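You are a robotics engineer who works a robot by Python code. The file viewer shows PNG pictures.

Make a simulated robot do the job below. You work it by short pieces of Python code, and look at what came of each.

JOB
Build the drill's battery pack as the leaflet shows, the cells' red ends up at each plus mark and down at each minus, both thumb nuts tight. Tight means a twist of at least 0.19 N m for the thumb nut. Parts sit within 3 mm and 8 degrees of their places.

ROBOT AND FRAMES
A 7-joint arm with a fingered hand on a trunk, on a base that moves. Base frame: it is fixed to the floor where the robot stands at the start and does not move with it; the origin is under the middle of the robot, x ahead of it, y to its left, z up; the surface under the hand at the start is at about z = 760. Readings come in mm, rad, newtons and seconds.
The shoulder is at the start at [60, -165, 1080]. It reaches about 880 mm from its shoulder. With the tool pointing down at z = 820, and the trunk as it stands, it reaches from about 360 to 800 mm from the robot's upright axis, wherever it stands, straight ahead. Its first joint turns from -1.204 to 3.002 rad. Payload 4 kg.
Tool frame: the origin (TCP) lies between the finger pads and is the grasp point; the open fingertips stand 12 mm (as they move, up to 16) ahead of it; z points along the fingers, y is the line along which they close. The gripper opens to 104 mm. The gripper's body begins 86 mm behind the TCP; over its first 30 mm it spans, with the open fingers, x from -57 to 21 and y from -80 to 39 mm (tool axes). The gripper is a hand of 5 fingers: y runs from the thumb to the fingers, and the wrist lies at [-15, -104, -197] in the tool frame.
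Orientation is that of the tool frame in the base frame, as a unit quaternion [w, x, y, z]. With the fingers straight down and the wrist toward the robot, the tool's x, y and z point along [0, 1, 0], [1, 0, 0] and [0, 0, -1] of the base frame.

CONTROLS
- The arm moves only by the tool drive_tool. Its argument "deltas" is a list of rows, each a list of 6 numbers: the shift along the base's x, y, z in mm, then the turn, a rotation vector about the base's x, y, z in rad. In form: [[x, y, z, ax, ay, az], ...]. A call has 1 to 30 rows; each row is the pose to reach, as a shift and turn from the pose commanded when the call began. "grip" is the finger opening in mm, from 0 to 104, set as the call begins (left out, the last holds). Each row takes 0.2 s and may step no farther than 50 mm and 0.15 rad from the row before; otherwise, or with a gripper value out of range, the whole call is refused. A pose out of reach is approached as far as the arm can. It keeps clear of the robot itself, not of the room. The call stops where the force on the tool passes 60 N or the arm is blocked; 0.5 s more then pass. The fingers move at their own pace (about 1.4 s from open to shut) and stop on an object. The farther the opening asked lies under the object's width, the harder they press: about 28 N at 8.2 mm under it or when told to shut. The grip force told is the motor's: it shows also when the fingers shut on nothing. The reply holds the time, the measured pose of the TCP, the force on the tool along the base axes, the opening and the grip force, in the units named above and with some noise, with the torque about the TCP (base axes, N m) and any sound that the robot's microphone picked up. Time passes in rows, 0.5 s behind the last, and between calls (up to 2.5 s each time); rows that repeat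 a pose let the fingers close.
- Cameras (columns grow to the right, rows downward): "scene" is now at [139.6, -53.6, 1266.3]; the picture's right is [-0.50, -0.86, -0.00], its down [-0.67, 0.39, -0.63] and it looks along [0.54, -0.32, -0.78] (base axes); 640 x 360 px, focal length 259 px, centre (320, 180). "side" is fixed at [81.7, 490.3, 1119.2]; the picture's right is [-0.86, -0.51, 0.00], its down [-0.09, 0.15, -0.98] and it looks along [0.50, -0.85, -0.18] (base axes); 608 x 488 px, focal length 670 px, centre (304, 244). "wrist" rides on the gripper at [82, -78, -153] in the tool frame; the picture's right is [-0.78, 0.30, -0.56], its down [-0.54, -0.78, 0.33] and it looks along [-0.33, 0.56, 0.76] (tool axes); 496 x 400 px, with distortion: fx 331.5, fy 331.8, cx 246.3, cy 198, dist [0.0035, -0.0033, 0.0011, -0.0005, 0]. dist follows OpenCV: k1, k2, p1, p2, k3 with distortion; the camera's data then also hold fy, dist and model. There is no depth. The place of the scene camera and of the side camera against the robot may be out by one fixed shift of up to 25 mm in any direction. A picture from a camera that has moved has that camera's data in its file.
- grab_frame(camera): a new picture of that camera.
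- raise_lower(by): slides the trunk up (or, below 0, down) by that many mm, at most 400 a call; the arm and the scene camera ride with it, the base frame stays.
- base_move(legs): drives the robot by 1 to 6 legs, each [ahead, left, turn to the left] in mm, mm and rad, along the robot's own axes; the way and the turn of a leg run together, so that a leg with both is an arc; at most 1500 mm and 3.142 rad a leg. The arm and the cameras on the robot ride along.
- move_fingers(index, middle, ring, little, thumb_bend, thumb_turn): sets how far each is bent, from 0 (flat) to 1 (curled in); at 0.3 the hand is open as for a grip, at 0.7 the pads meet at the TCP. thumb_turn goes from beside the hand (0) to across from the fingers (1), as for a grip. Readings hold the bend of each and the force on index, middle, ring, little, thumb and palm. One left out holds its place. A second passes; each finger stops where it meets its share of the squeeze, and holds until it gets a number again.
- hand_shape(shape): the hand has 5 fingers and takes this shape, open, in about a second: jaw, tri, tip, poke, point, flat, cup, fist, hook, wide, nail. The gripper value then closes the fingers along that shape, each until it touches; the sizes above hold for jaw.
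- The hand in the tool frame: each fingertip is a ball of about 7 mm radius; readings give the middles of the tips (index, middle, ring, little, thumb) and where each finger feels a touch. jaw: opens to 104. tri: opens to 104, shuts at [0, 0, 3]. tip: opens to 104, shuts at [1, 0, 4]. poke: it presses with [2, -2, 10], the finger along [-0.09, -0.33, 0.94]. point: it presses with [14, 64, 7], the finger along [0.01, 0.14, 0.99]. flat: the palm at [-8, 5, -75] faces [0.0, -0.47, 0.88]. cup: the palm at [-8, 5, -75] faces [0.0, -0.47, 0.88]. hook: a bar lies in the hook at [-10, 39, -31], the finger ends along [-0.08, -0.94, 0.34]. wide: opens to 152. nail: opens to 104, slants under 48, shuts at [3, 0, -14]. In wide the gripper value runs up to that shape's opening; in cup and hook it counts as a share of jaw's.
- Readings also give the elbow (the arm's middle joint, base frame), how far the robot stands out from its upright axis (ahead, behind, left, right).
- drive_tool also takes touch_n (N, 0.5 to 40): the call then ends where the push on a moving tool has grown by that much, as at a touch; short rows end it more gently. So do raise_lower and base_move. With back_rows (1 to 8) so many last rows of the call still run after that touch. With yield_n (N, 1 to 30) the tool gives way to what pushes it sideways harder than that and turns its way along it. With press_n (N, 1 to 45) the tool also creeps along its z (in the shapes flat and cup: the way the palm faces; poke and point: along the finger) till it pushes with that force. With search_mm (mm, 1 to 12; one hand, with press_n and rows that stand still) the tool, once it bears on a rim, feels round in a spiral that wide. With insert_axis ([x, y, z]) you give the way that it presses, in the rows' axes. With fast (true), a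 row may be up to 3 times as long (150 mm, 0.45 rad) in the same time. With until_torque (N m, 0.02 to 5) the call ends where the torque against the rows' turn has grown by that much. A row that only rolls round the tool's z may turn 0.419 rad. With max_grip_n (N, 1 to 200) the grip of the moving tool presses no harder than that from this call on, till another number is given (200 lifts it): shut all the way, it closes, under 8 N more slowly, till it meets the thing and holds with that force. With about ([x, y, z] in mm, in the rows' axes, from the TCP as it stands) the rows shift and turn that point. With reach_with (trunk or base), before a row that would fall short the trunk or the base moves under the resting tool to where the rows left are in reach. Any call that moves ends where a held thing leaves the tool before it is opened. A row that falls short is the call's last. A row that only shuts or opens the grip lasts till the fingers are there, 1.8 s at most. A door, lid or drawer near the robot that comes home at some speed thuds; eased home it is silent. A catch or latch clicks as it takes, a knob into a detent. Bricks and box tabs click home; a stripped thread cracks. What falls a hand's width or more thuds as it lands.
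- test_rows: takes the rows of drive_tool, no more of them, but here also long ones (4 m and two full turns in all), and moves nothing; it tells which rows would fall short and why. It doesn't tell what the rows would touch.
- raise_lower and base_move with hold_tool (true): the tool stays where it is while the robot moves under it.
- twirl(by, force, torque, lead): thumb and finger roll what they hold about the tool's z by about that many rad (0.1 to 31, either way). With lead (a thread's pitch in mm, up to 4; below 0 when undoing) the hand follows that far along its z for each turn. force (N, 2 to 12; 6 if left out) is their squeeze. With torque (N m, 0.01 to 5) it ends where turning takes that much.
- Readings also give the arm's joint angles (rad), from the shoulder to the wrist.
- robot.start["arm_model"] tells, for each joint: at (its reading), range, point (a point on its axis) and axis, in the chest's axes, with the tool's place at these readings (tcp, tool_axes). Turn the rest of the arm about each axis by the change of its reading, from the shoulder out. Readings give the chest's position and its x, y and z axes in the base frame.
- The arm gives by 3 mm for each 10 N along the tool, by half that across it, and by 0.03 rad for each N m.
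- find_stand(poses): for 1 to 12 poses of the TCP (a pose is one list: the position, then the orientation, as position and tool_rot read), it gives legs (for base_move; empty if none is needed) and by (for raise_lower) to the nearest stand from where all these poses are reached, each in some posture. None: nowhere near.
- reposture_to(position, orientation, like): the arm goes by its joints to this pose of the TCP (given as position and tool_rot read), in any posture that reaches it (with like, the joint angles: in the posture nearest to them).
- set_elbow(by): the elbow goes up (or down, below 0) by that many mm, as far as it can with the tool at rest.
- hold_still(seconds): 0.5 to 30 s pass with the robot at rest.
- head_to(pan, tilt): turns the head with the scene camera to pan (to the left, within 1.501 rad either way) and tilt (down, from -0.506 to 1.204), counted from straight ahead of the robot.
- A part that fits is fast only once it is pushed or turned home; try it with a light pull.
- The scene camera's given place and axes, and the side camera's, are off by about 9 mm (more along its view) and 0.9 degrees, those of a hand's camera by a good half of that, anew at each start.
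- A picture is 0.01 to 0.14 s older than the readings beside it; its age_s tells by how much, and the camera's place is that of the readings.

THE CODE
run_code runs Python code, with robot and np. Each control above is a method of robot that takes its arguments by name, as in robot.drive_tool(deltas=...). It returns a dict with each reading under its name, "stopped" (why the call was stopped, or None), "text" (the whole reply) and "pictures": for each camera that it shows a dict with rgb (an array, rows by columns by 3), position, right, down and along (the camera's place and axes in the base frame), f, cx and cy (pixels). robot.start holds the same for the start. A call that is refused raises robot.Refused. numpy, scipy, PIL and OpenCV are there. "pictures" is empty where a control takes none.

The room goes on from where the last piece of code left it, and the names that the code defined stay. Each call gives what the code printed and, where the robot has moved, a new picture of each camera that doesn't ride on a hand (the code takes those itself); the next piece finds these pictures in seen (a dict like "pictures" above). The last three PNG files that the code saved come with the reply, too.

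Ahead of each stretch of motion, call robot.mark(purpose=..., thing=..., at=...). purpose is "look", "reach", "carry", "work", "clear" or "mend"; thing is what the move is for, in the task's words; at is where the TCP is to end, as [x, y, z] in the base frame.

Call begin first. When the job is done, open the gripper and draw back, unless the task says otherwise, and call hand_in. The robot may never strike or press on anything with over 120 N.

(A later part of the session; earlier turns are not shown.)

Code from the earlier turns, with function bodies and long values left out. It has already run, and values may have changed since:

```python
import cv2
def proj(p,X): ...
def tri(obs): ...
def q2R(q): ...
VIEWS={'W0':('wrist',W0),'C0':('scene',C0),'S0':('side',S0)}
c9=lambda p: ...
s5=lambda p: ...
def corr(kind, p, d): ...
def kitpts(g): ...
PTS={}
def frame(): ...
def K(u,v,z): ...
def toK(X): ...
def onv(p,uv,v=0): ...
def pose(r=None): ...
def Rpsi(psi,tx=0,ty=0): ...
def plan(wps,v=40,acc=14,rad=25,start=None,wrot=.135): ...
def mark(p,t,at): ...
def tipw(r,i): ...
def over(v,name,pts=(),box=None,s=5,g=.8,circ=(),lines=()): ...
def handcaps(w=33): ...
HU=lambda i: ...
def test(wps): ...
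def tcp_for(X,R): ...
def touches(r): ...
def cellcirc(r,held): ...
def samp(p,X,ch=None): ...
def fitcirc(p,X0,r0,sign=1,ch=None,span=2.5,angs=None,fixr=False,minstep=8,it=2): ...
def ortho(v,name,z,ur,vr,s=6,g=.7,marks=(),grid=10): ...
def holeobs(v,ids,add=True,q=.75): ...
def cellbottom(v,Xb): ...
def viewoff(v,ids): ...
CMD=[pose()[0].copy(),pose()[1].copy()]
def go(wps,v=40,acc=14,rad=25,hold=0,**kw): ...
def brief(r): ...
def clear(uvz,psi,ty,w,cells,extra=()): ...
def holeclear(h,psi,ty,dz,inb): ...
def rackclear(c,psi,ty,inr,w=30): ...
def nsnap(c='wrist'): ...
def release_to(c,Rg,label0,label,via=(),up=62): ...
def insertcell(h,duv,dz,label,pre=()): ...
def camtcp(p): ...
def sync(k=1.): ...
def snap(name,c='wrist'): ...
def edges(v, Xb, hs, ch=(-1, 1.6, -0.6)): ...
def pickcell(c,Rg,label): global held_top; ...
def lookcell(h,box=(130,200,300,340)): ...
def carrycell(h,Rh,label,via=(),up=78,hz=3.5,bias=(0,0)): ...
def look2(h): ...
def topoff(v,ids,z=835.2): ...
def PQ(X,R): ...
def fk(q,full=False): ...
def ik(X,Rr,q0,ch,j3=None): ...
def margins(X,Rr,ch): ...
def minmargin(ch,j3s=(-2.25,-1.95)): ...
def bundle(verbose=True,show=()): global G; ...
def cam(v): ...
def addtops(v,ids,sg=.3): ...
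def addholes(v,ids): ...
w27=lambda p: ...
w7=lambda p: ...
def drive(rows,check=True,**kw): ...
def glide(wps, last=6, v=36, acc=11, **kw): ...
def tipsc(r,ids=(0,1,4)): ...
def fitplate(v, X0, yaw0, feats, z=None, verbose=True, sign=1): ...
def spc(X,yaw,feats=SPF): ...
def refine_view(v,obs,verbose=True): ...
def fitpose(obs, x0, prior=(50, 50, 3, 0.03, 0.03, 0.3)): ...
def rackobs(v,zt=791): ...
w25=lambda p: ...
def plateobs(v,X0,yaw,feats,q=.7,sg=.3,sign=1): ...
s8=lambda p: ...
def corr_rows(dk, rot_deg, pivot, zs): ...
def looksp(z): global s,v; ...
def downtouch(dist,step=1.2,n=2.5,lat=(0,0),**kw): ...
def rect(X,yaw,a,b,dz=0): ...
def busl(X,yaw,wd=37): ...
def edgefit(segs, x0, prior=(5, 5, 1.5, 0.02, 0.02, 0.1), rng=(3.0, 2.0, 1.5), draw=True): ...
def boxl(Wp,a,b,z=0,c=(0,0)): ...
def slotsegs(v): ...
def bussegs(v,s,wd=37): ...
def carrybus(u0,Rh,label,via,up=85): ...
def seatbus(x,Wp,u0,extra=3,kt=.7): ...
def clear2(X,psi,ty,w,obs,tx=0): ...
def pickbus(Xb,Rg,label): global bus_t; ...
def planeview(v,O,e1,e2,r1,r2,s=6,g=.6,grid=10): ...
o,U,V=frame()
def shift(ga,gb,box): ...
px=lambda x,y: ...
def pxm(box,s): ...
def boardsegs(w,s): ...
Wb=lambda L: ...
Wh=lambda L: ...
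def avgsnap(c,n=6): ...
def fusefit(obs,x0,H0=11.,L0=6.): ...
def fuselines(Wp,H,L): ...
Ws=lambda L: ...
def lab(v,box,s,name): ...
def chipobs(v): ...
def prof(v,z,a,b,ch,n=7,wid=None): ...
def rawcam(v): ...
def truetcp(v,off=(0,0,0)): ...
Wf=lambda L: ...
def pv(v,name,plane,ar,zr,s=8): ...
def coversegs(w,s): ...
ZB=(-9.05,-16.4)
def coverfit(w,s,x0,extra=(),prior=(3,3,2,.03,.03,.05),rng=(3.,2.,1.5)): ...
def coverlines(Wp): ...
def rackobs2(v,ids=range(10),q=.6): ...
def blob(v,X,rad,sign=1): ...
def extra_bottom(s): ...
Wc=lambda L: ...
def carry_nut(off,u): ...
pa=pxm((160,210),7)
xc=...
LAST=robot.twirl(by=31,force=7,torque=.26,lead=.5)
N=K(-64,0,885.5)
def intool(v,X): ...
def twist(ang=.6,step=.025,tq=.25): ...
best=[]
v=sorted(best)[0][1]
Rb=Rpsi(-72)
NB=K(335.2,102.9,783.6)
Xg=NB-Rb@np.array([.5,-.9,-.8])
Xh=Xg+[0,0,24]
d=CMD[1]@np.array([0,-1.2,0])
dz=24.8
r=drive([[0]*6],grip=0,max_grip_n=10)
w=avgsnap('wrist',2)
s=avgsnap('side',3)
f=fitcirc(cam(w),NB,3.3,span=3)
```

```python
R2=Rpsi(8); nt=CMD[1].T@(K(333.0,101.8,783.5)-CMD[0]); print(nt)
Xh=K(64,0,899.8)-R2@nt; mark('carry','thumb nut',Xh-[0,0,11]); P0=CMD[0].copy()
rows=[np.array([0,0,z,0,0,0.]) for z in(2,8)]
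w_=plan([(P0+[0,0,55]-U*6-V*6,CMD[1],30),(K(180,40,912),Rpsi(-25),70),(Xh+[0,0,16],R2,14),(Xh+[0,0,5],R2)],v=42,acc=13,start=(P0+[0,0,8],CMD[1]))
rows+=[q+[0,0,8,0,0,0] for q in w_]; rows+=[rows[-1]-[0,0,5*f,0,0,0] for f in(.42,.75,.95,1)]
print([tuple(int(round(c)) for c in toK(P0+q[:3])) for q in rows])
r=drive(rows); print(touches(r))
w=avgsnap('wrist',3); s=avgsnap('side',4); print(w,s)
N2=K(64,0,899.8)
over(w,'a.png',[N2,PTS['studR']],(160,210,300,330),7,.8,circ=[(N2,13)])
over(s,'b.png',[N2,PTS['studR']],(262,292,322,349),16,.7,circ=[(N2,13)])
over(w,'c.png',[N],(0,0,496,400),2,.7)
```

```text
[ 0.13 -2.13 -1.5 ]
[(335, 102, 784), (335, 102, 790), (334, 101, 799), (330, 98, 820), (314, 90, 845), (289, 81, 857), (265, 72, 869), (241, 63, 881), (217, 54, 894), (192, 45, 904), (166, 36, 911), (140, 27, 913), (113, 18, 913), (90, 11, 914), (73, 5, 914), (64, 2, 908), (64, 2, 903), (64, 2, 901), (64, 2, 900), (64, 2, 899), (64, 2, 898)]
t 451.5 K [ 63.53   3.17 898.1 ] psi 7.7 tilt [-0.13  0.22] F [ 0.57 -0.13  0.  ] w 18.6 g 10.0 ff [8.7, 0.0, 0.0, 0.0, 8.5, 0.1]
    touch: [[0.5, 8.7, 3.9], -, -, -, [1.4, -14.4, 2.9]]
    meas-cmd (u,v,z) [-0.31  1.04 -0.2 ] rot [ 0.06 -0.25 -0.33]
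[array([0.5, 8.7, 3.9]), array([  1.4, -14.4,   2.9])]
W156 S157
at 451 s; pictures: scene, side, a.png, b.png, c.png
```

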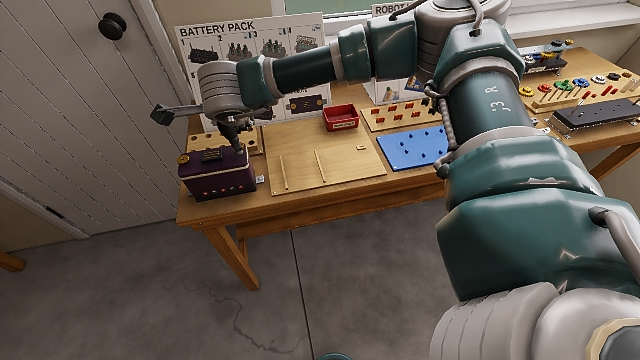

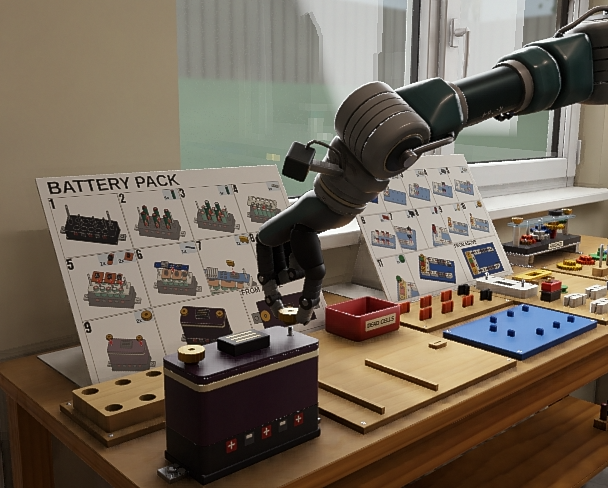

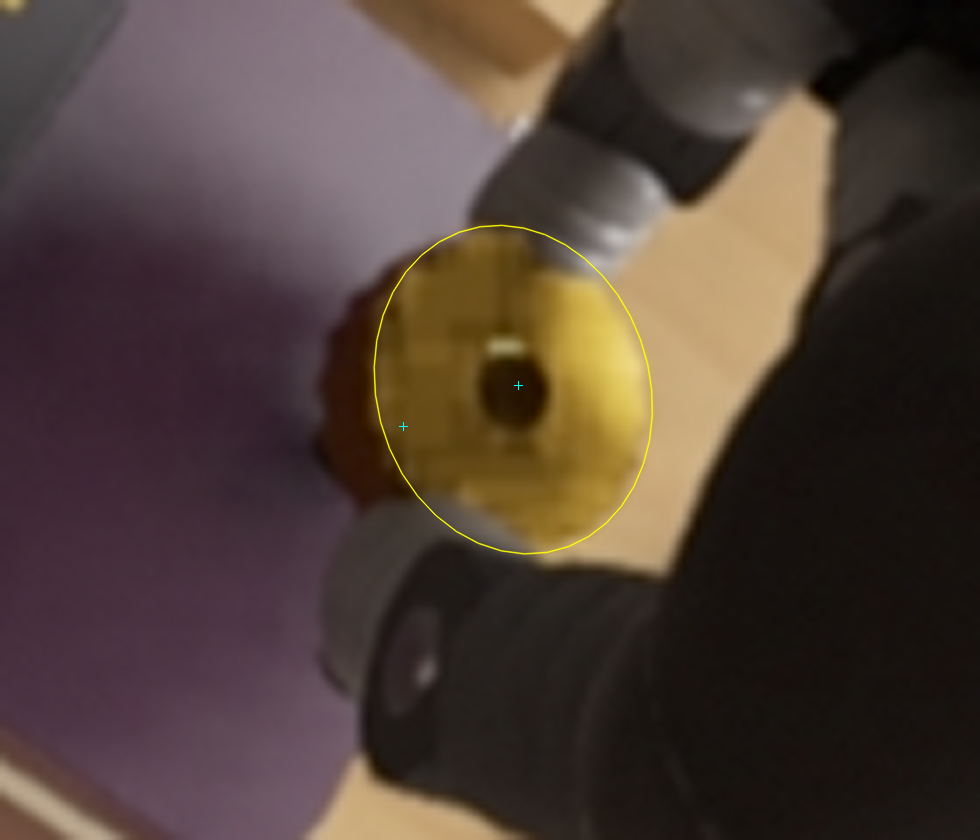

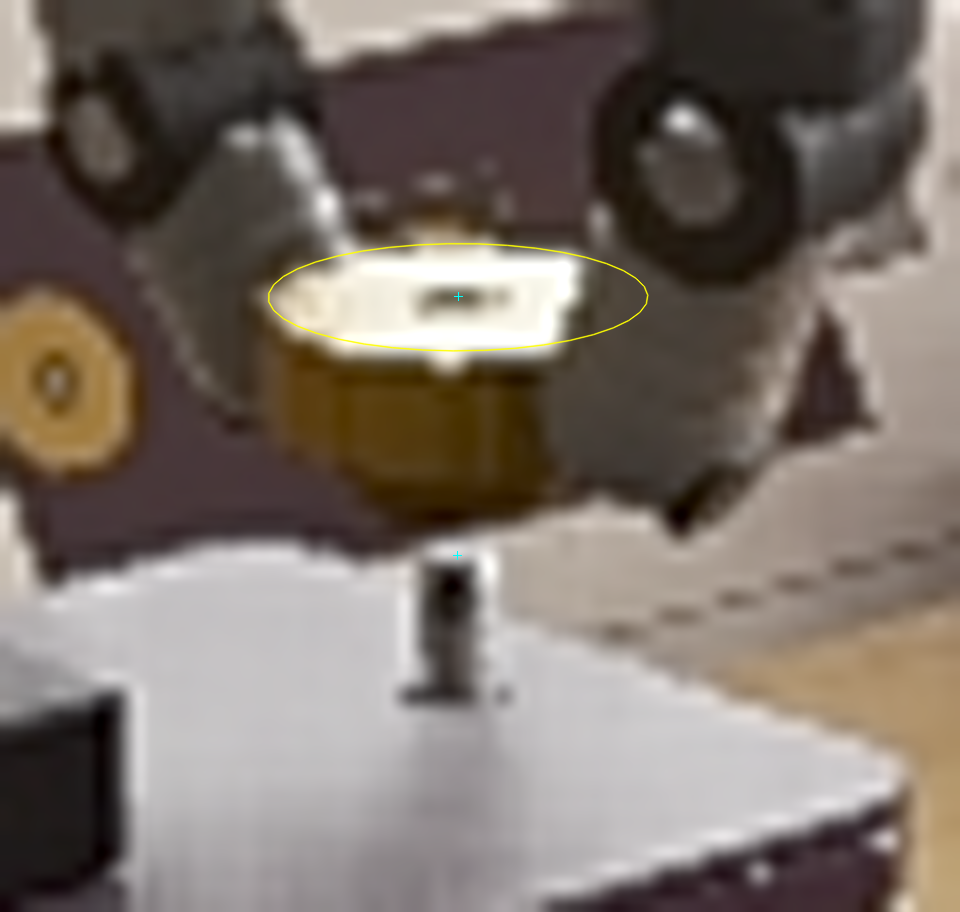

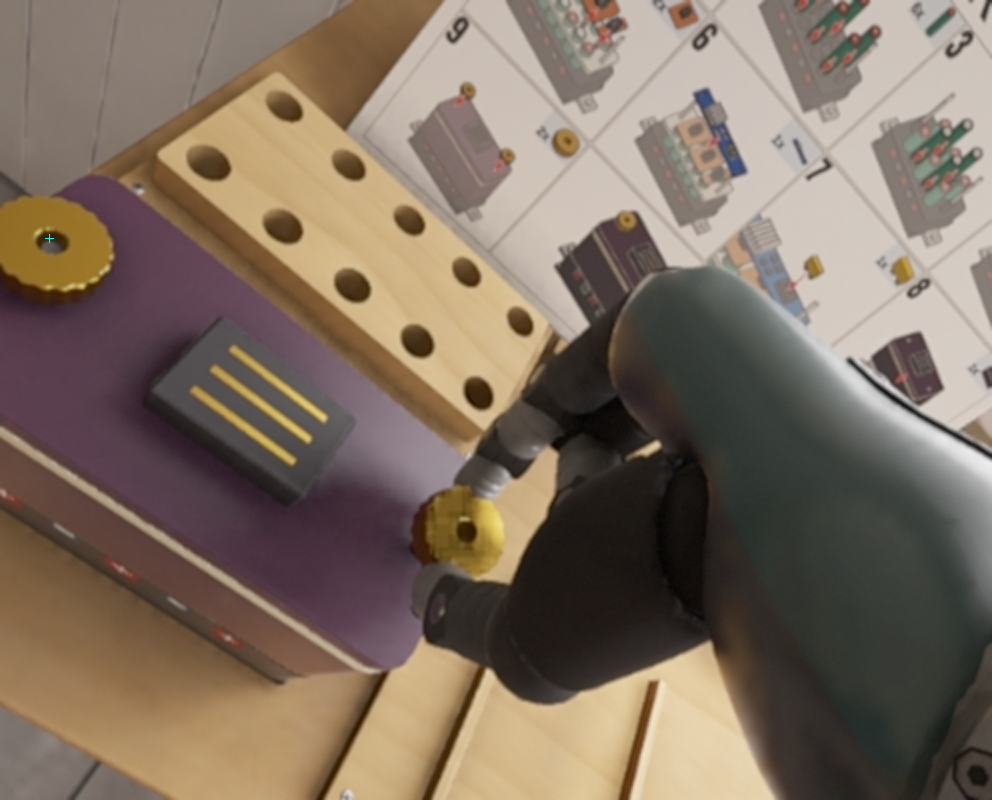

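```python
ro=rackobs2(w,range(10),.7); f=fitcirc(cam(w),N+U*.8-V*.3,3.3,span=2.5); print(len(ro),toK(f[0]),f[1:])
refine_view(w,ro+[(N,proj(cam(w),f[0])[0],.35)])
pb=pxm((262,292),16)
X,e=tri([(cam(w),pa(514,390)),(cam(s),pb(457,300))]); print(toK(X),e,intool(w,X))
segs=[(w,(-40,36.15,0),(55,36.15,0)),(w,(0,-36.15,ZB[0]),(68,-36.15,ZB[0])),(w,(78.5,-28,0),(78.5,-20,0))]+[(w,(-15,c+e_,13.6),(15,c+e_,13.6)) for c in(-8.1,0,8.1) for e_ in(-1.2,1.2)]+[(w,(-23.2,-12,12.8),(-23.2,12,12.8)),(w,(23.2,-12,12.8),(23.2,12,12.8))]
edgefit(segs,xc,prior=(3,3,.01,.001,.001,.003),rng=(1.5,1.2));
```

```text
10 [-63.    -0.27 885.5 ] (np.float64(3.297412027202661), 0.9305555555555556)
W156 view shift [-0.79 -0.02  0.69] rot [-0.04 -0.01 -0.05] res [0.4 0.3 0.1 0.3 0.1 0.3 0.2 0.4 0.3 0.1 0.6]
[ 63.55  -0.38 899.68] [0.09074106863264655, 0.04541123506215005] (array([-0.03, -3.11, -1.08]), array([ 63.1 ,   2.7 , 898.61]))
pose [ -0.18  -0.38 871.33] rot [-0.42  0.11  0.95] sd [0.06 0.04 0.01 0.12 0.06 0.09]
  res px ['W:0.2(75)', 'W:0.3(60)', 'W:-0.2(3)', 'W:0.2(29)', 'W:-0.2(29)', 'W:0.1(28)', 'W:-0.3(28)', 'W:-0.0(27)', 'W:-0.3(27)', 'W:0.4(21)', 'W:-0.6(13)']
at 451 s; pictures: none, as the robot has not moved
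```

```python
z0=CMD[0][2]
rows=corr_rows((.4,.35,0),(0,0,0),X,[.8,2.4,3.8,5,6.3,7.7,9,10,10.8,11.6,12.4,13.2])
r=drive(rows,touch_n=3); print('down',z0-CMD[0][2],touches(r),r['fingertips'])
w=avgsnap('wrist',3); s=avgsnap('side',4); print(w,s)
N2=K(64,0,889.6)
over(w,'a.png',[],(160,210,300,330),7,.7)
over(s,'b.png',[N2],(262,292,322,349),16,.7,circ=[(N2,13)])
```

```text
t 454.3 K [ 64.95   2.68 888.9 ] psi 7.7 tilt [-0.1   0.06] F [-1.2  -0.17  0.3 ] w 18.8 g 9.7 ff [8.6, 0.1, 0.0, 0.1, 9.7, 0.0]
    touch: [[0.1, 9.1, 3.4], -, -, -, [0.6, -15.3, 3.7]]
    stopped in row 12: the force on the tool changed by as much as was asked; the commanded pose now lies on the row's line, as far along as the tool got
    meas-cmd (u,v,z) [0.71 0.2  0.  ] rot [ 0.07 -0.09 -0.33]
down 9.400000000000091 [array([0.1, 9.1, 3.4]), array([  0.6, -15.3,   3.7])] [[0.5, 12.8, 4.0], [-7.9, -2.0, -58.0], [-24.9, -3.9, -65.4], [-36.9, -6.1, -70.9], [1.3, -19.7, 2.7]]
W158 S159
at 454 s; pictures: scene, side, a.png, b.png
```

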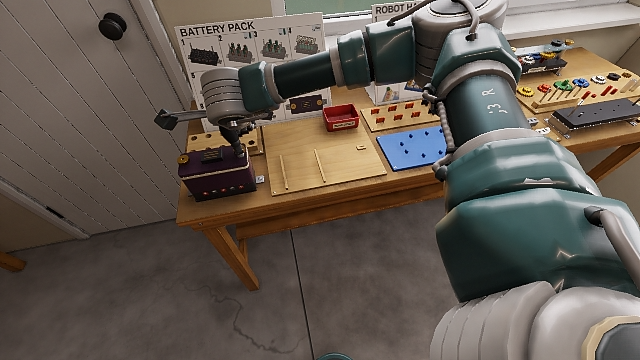

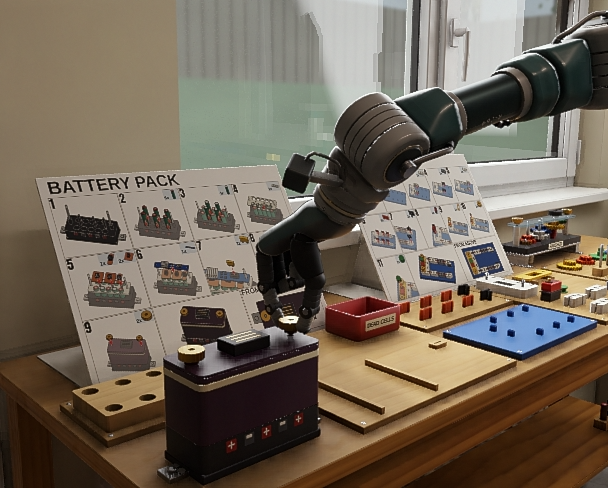

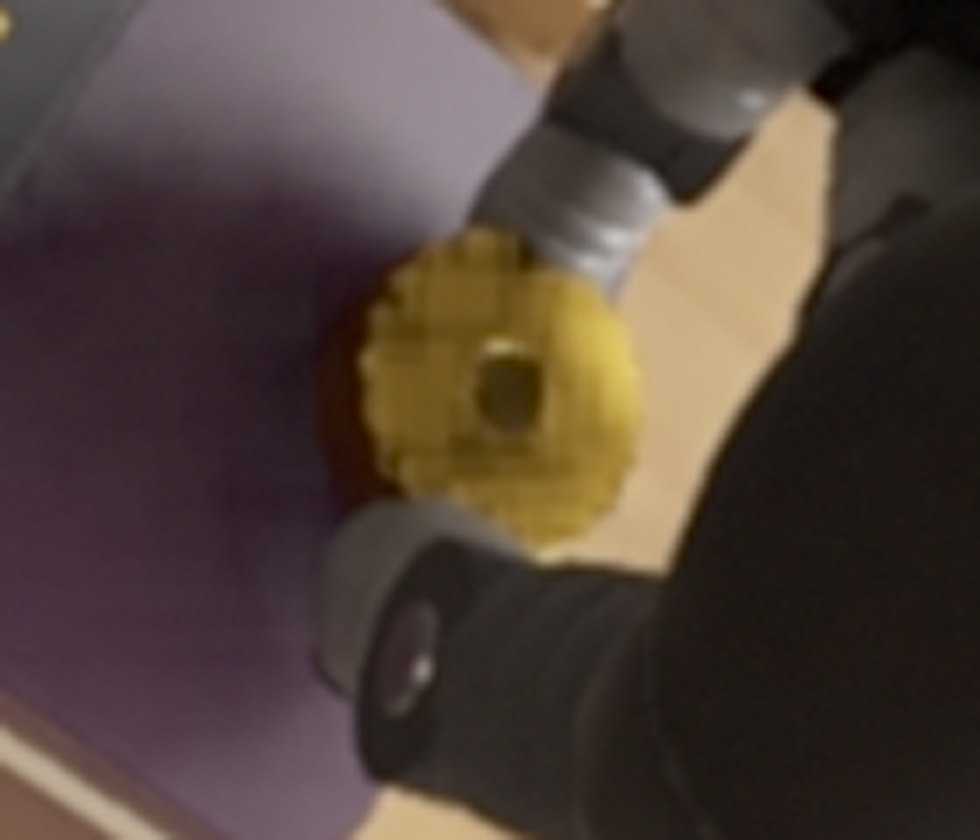

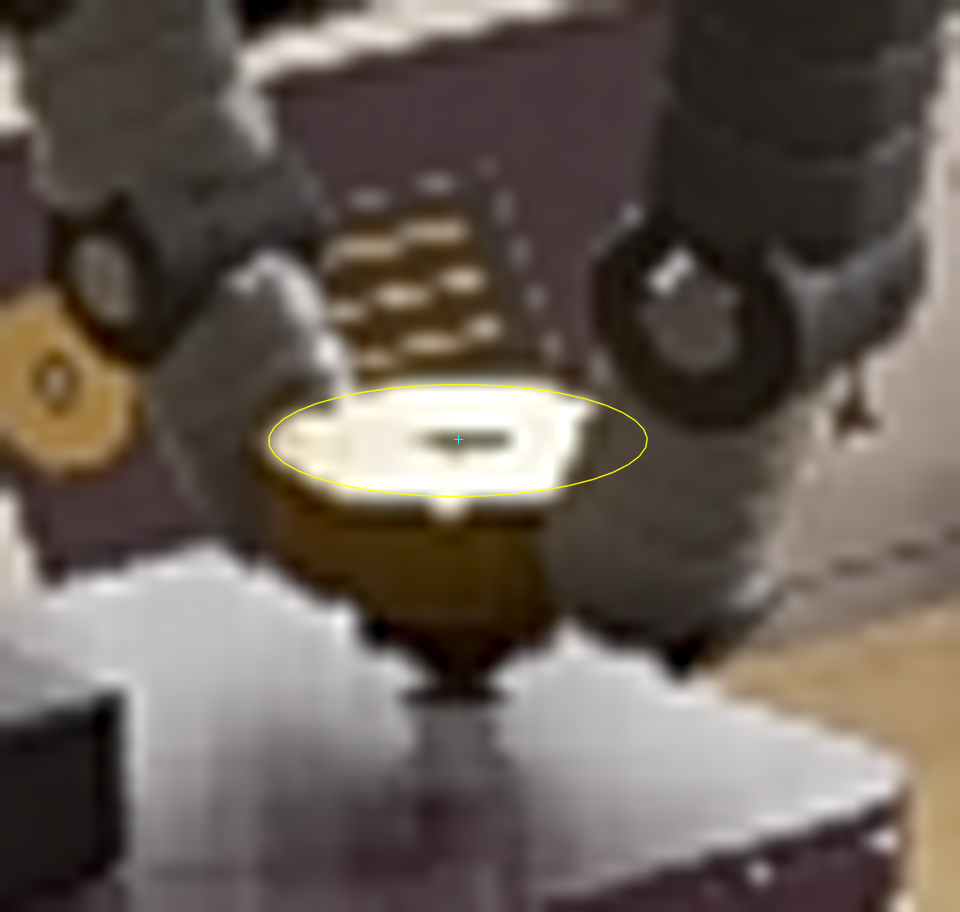

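```python
mark('work','thumb nut',CMD[0]-[0,0,3])
d=CMD[1]@np.array([.2,-2.3,0])
r=drive([np.r_[d*f,0,0,0] for f in(0,.6,1)],grip=33); print(r['fingertips'],touches(r))
LAST=robot.twirl(by=31,force=7,torque=.08,lead=.6); brief(LAST); print(LAST['stopped'],LAST['fingertips'],LAST['moment'])
CMD[:]=pose()
w=avgsnap('wrist',3); s=avgsnap('side',4); print(w,s)
N2=K(64,0,885.5)
over(w,'a.png',[N2],(160,210,300,330),7,.7)
over(s,'b.png',[N2],(262,292,322,349),16,.7,circ=[(N2,13)])
```

```text
t 456.1 K [ 65.24   1.09 887.5 ] psi 7.7 tilt [-0.13  0.22] F [-0.78  0.49 -0.2 ] w 31.9 g 0.1 ff [0.1, 0.0, 0.1, 0.0, 0.1, 0.0]
    meas-cmd (u,v,z) [ 0.88  0.92 -1.4 ] rot [ 0.06 -0.25 -0.33]
[[-0.1, 24.2, 4.7], [-7.8, -4.3, -48.1], [-25.5, -8.3, -55.6], [-36.1, -7.9, -60.9], [0.2, -25.9, 3.5]] []
t 512.0 K [ 66.1    1.68 885.3 ] psi 7.7 tilt [-0.13  0.22] F [ 0.32 -0.    1.2 ] w 29.9 g 0.1 ff [0.0, 0.0, 0.0, 0.0, 0.0, 0.0]
    mean force: [0.18, -0.13, 0.26]
    fingers rolled: 19.408
    strokes: 27
    stopped: the twist at the wrist rose to the torque asked for
the twist at the wrist rose to the torque asked for [[-0.1, 20.3, 4.2], [-7.5, -2.5, -52.1], [-25.0, -5.9, -59.2], [-35.6, -5.8, -64.0], [0.6, -23.9, 1.7]] [-0.01, 0.04, -0.05]
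W160 S161
at 512 s; pictures: scene, side, a.png, b.png
```

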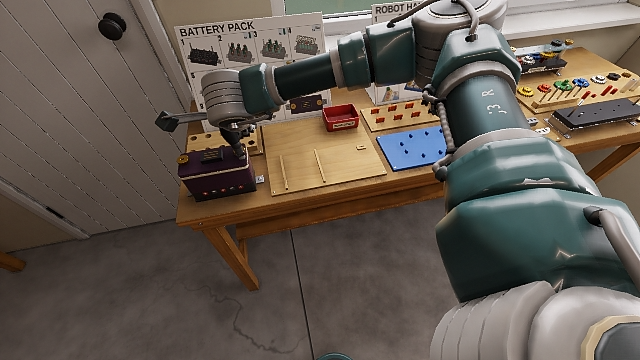

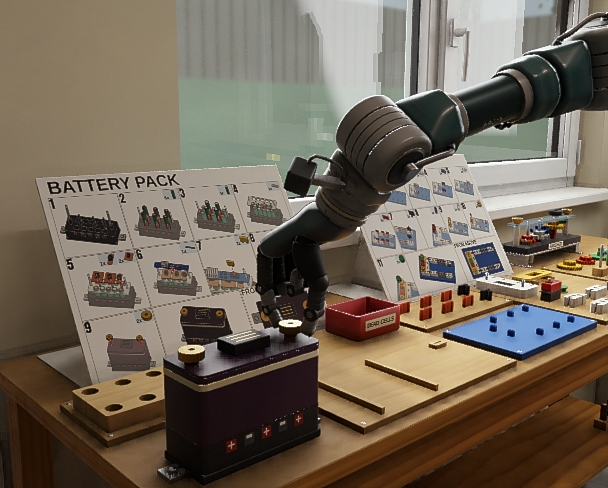

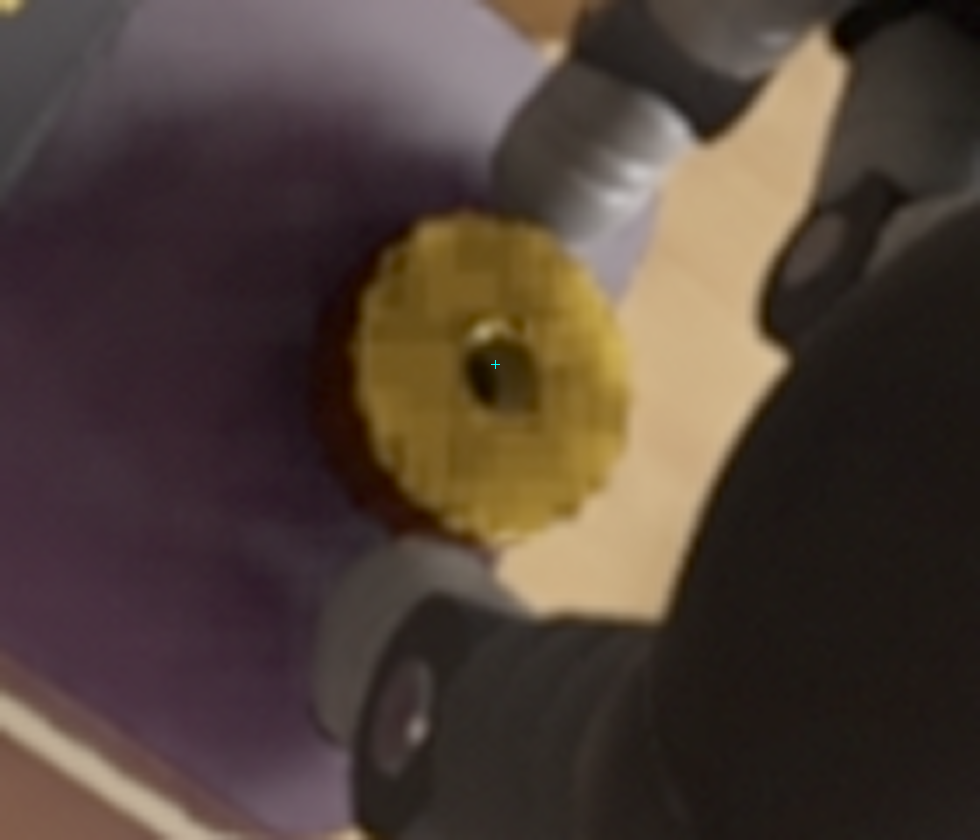

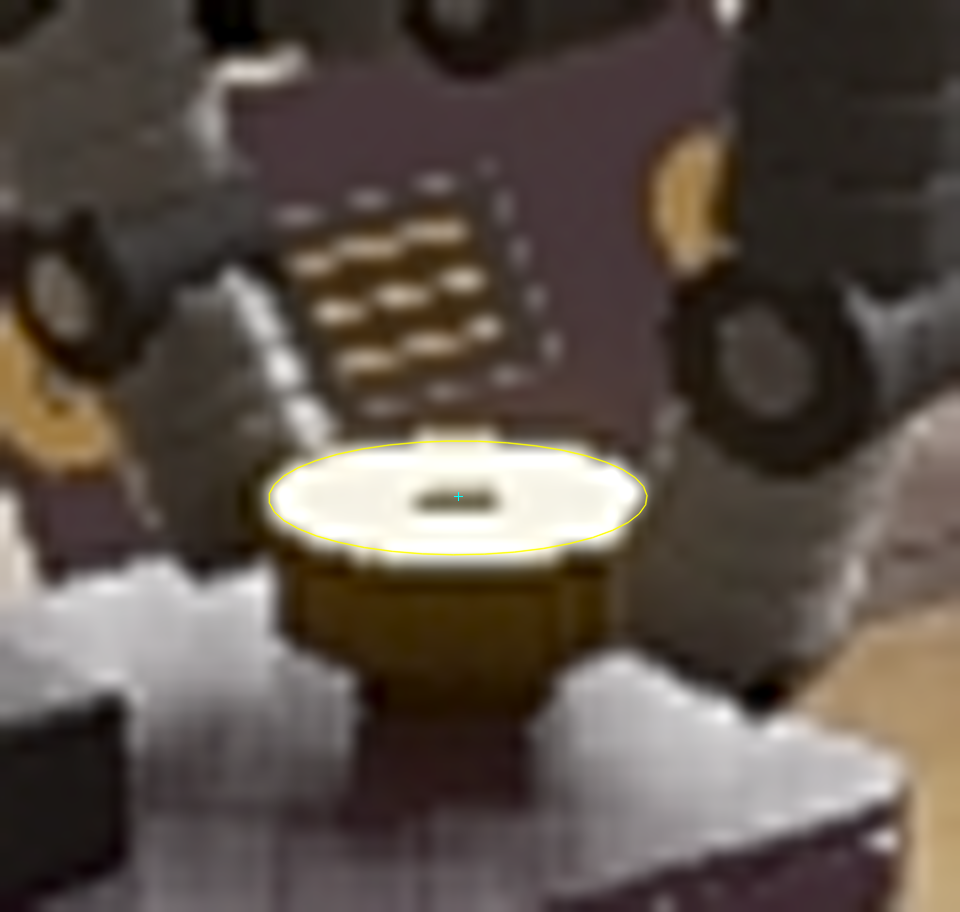

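```python
ro=rackobs2(w,range(10),.7); f=fitcirc(cam(w),N,3.3,span=2.8)
refine_view(w,ro+[(N,proj(cam(w),f[0])[0],.35),(N2,pa(497,373),.35)])
q,_=intool(w,N2); print(q)
d=CMD[1]@(np.clip(q-[.5,-1.2,-.7],-2,2))
r=drive([np.r_[d*f,0,0,0] for f in(.6,1)])
r=drive([[0]*6],grip=0,max_grip_n=26); print(r['fingertips'],touches(r),r['moment'])
r=twist(.9,.03,.25)
w=avgsnap('wrist',3); s=avgsnap('side',3); print(w,s)
over(w,'a.png',[],(160,210,300,330),7,.7)
over(s,'b.png',[N2],(262,292,322,349),16,.7,circ=[(N2,13)])
```

```text
W160 view shift [-1.27  0.14  1.2 ] rot [-0.09 -0.06 -0.09] res [0.3 0.4 0.4 0.1 0.1 0.3 0.5 0.3 0.3 0.4 0.8 0.6]
[ 1.17 -1.37  1.12]
t 513.0 K [ 63.2    0.24 884.2 ] psi 7.7 tilt [-0.13  0.22] F [-0.02  0.73 -1.1 ] w 30.8 g 0.1 ff [0.0, 0.0, 0.0, 0.0, 0.0, 0.0]
    meas-cmd (u,v,z) [-2.26 -1.19  0.72] rot [0. 0. 0.]
t 513.9 K [ 65.96   0.8  884.  ] psi 7.5 tilt [0.06 0.1 ] F [ 3.73 -0.49 -0.9 ] w 19.9 g 25.9 ff [21.8, 0.1, 0.0, 0.1, 21.4, 0.0]
    mean force: [-0.26, -0.58, 0.08]
    touch: [[2.5, 11.7, 3.9], -, -, -, [1.7, -14.2, 3.7]]
    meas-cmd (u,v,z) [ 0.5  -0.63  0.52] rot [-0.15  0.18 -0.16]
[[1.7, 15.0, 3.9], [-9.7, -4.6, -50.0], [-24.4, -7.3, -58.1], [-36.2, -7.3, -65.2], [-0.9, -18.0, 3.0]] [array([ 2.5, 11.7,  3.9]), array([  1.7, -14.2,   3.7])] [-0.02, 0.0, 0.0]
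t 521.3 K [ 71.68  -2.32 883.5 ] psi -27.8 tilt [ 0.69 -0.47] F [ 8.25 -4.83  1.3 ] w 15.7 g 26.2 ff [21.0, 0.0, 0.0, 0.0, 25.7, 0.1]
    touch: [[0.3, 9.7, 3.5], -, -, -, [3.5, -12.4, 1.9]]
    stopped in row 23: the torque grew by the amount asked; the commanded pose is now the measured one
    meas-cmd (u,v,z) [0. 0. 0.] rot [0. 0. 0.]
moment [0.02, 0.02, 0.25] [0.1, 14.9, 3.3] [1.2, -15.6, 2.0] [array([0.3, 9.7, 3.5]), array([  3.5, -12.4,   1.9])]
W162 S163
at 521 s; pictures: scene, side, a.png, b.png
```

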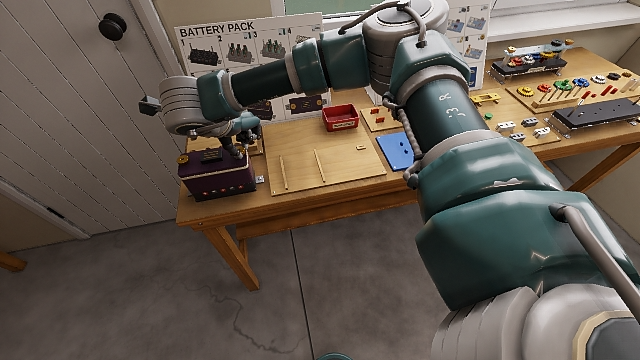

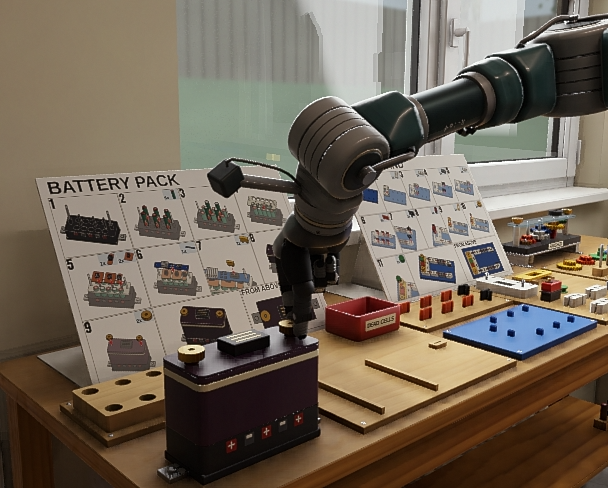

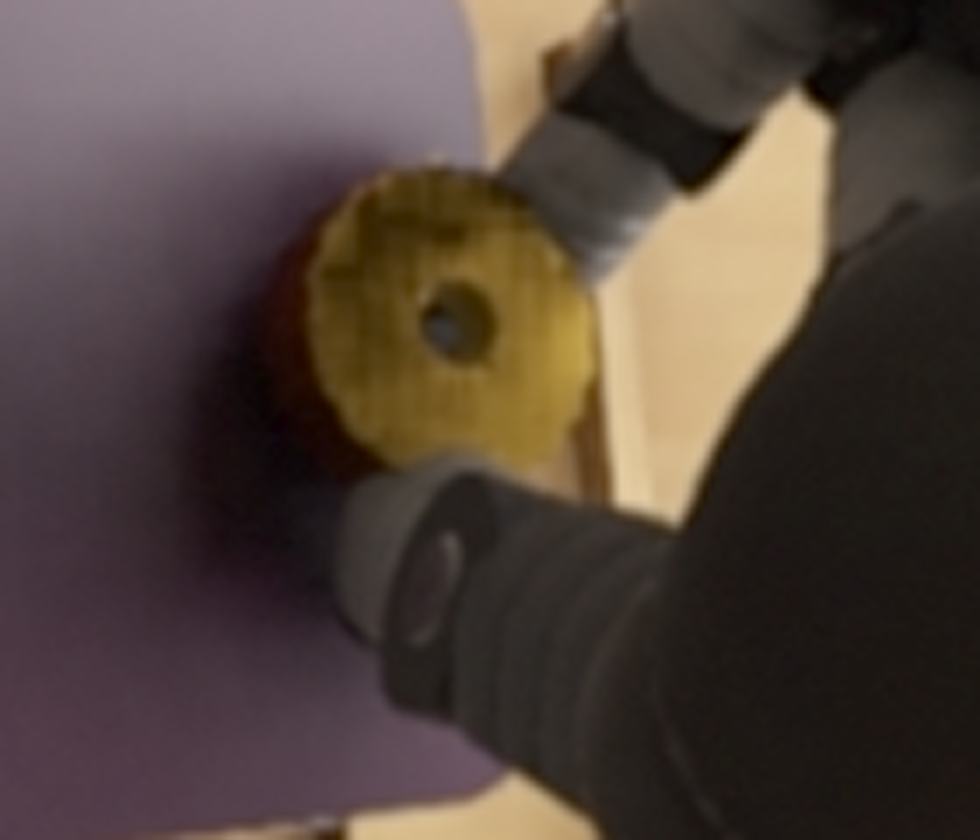

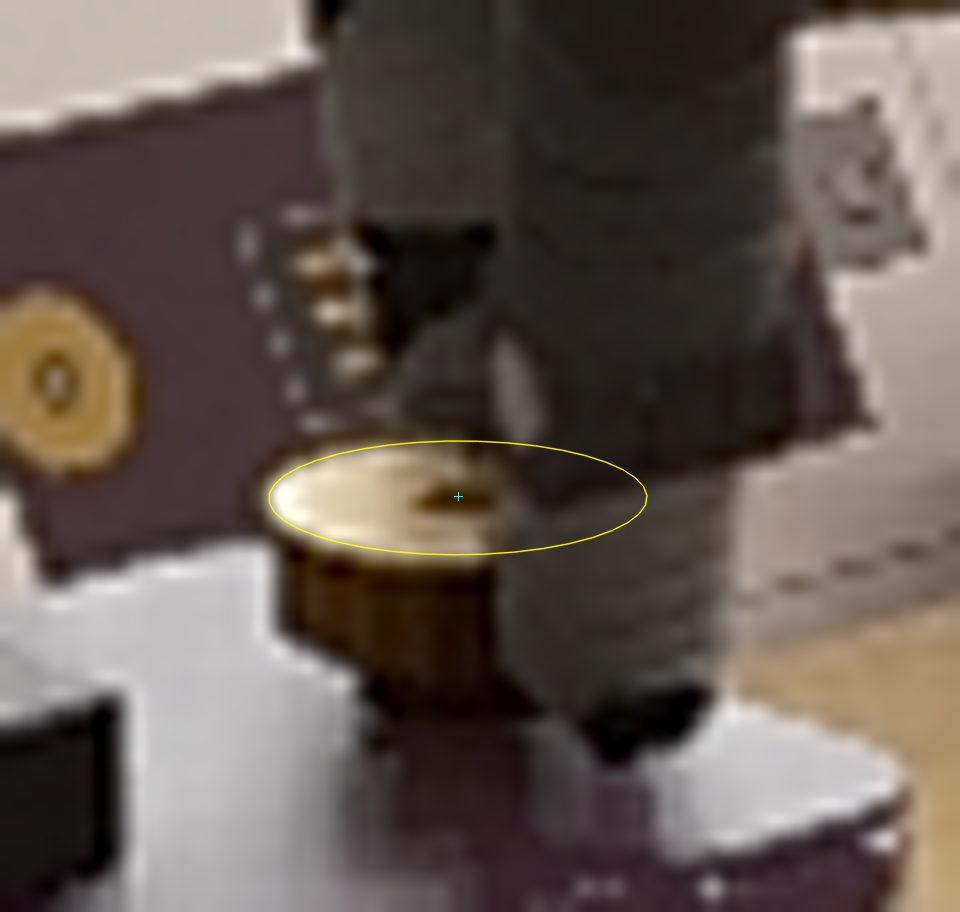

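```python
ro=rackobs2(w,range(10),.7); refine_view(w,ro+[(N2,pa(458,322),.35)]); q,Pk=intool(w,N2); print('nut in tool',q,Pk)
for i in range(2):
    LAST=robot.hold_still(seconds=.5); F=np.array(LAST['mean force']); M=np.array(LAST['moment']); arm=-(pose()[1]@q)/1000
    print(F,M,'about the stud %.3f'%(M+np.cross(arm,F))[2],LAST['finger forces'],touches(LAST),toK(pose()[0]))
```

```text
W162 view shift [-0.58 -0.32  0.12] rot [ 0.01  0.03 -0.02] res [0.4 0.  0.2 0.3 0.3 0.2 0.1 0.1]
nut in tool [ 7.4  -0.84 -2.13] [ 70.96  -2.73 883.47]
[-7.24 -6.    0.8 ] [0.   0.02 0.26] about the stud 0.246 [20.8, 0.0, 0.1, 0.1, 25.6, 0.1] [array([ 1.8, 10.8,  2.9]), array([  3.6, -12.1,   1.9])] [ 71.83  -2.48 883.5 ]
[-7.3  -5.77  0.91] [-0.03  0.    0.25] about the stud 0.235 [20.8, 0.0, 0.0, 0.0, 25.6, 0.0] [array([0.8, 9.5, 3. ]), array([  5.1, -12.1,   2.6])] [ 71.93  -2.45 883.5 ]
at 522 s; pictures: scene, side
```

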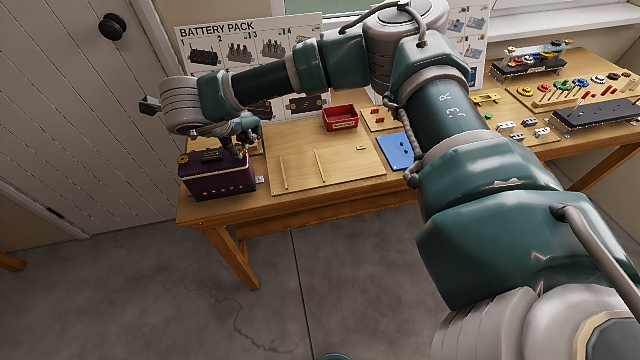

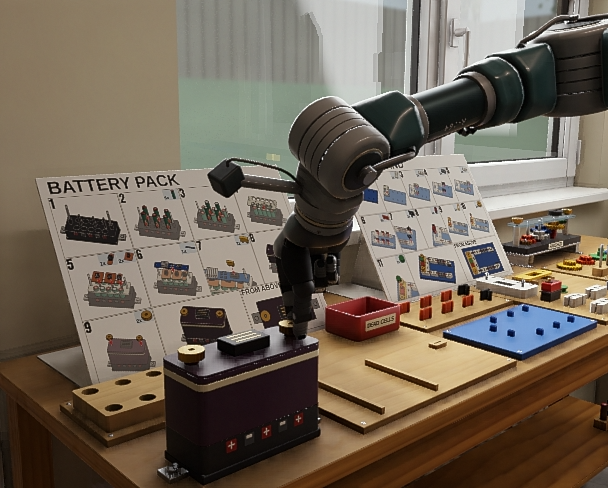

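```python
Xe=K(150,-70,975); mark('clear','thumb nut',Xe)
CMD[:]=pose()
r=drive([[0]*6],grip=50); print('moment free',r['moment'],touches(r))
r=go([(CMD[0]+[0,0,45],CMD[1],25),(Xe,Rpsi(-10))],v=32,acc=10); print(r['moment'],r['wrist_force'])
w=avgsnap('wrist',3); s=avgsnap('side',4); c=avgsnap('scene',3)
over(w,'a.png',[],(0,0,496,400),2.2,.7)
over(s,'b.png',[],(140,280,350,490),5,.6,lines=coverlines(Wc)[:2],circ=[(N,13),(N2,13)])
over(c,'c.png',[],(150,10,450,230),4,.8)
gc=cv2.cvtColor(np.asarray(cam(s)['rgb']),cv2.COLOR_RGB2GRAY).astype(np.float32); g1=cv2.cvtColor(np.asarray(cam('S2')['rgb']),cv2.COLOR_RGB2GRAY).astype(np.float32)
print('shift since start, px: leaflet',shift(g1,gc,(50,180,150,290)),'other kit',shift(g1,gc,(450,300,600,365)),'base',shift(g1,gc,(160,440,320,485)))
```

```text
t 524.3 K [ 71.36  -2.31 883.8 ] psi -27.8 tilt [ 0.53 -0.45] F [ 0.29  0.41 -1.  ] w 51.5 g 0.0 ff [0.0, 0.0, 0.0, 0.1, 0.1, 0.0]
    mean force: [-3.17, -6.82, -0.87]
    meas-cmd (u,v,z) [-0.57  0.13  0.3 ] rot [ 0.11  0.04 -0.  ]
moment free [0.02, -0.01, 0.01] []
t 526.4 K [146.73 -68.68 974.3 ] psi -10.2 tilt [-0.18  0.31] F [-0.39 -1.07 -0.3 ] w 51.2 g 0.0 ff [0.0, 0.0, 0.0, 0.1, 0.0, 0.0]
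    meas-cmd (u,v,z) [-3.27  1.32 -0.7 ] rot [ 0.08 -0.35 -0.25]
[-0.03, 0.0, -0.01] [-0.9, 0.7, -0.3]
shift since start, px: leaflet [-0.41 -0.41] other kit [ 0.02 -0.  ] base [ 0.05 -0.03]
at 526 s; pictures: scene, side, a.png, b.png, c.png
```

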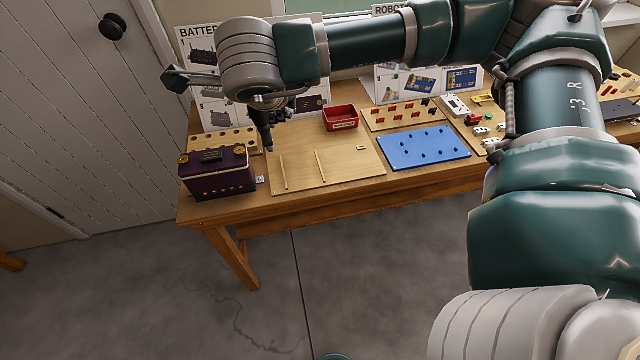

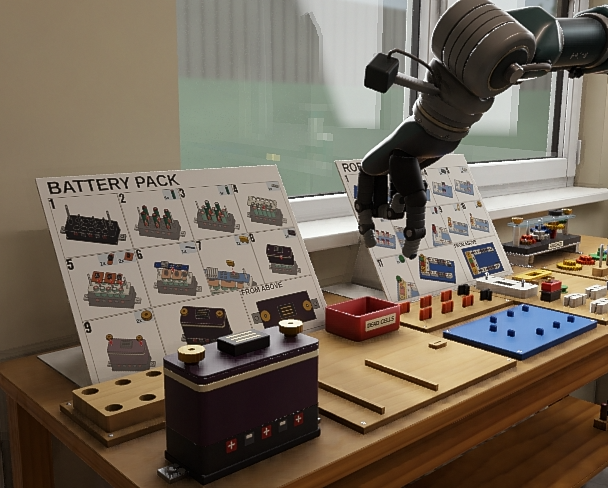

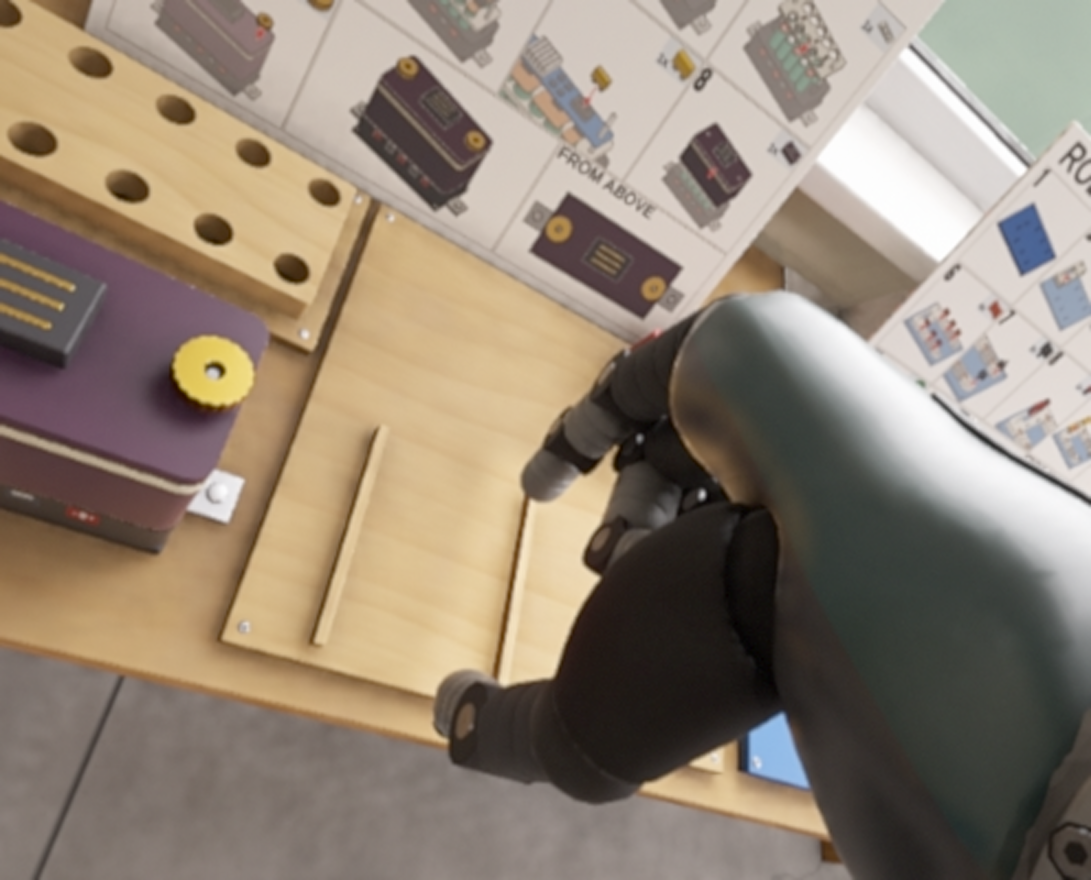

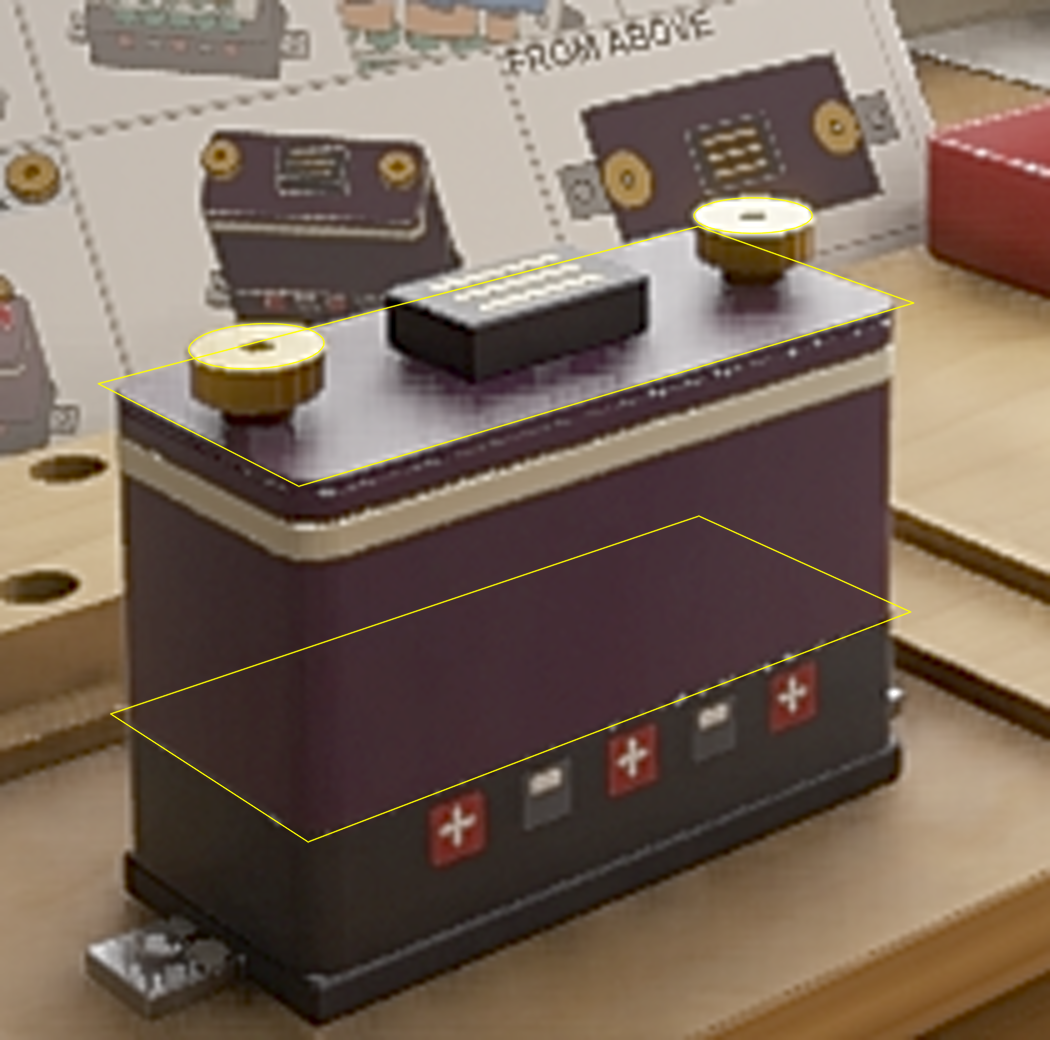

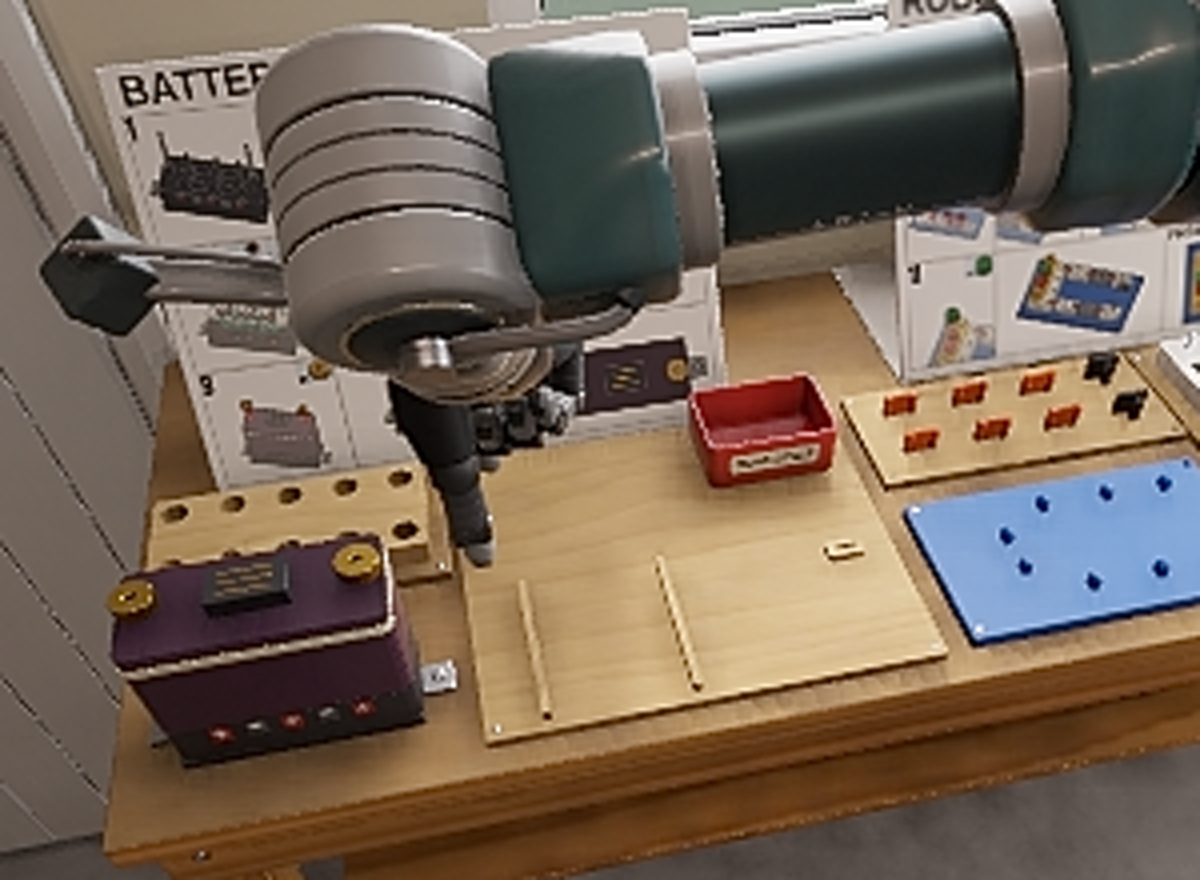

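Request:
hand_in()

```text
Handed in.
```

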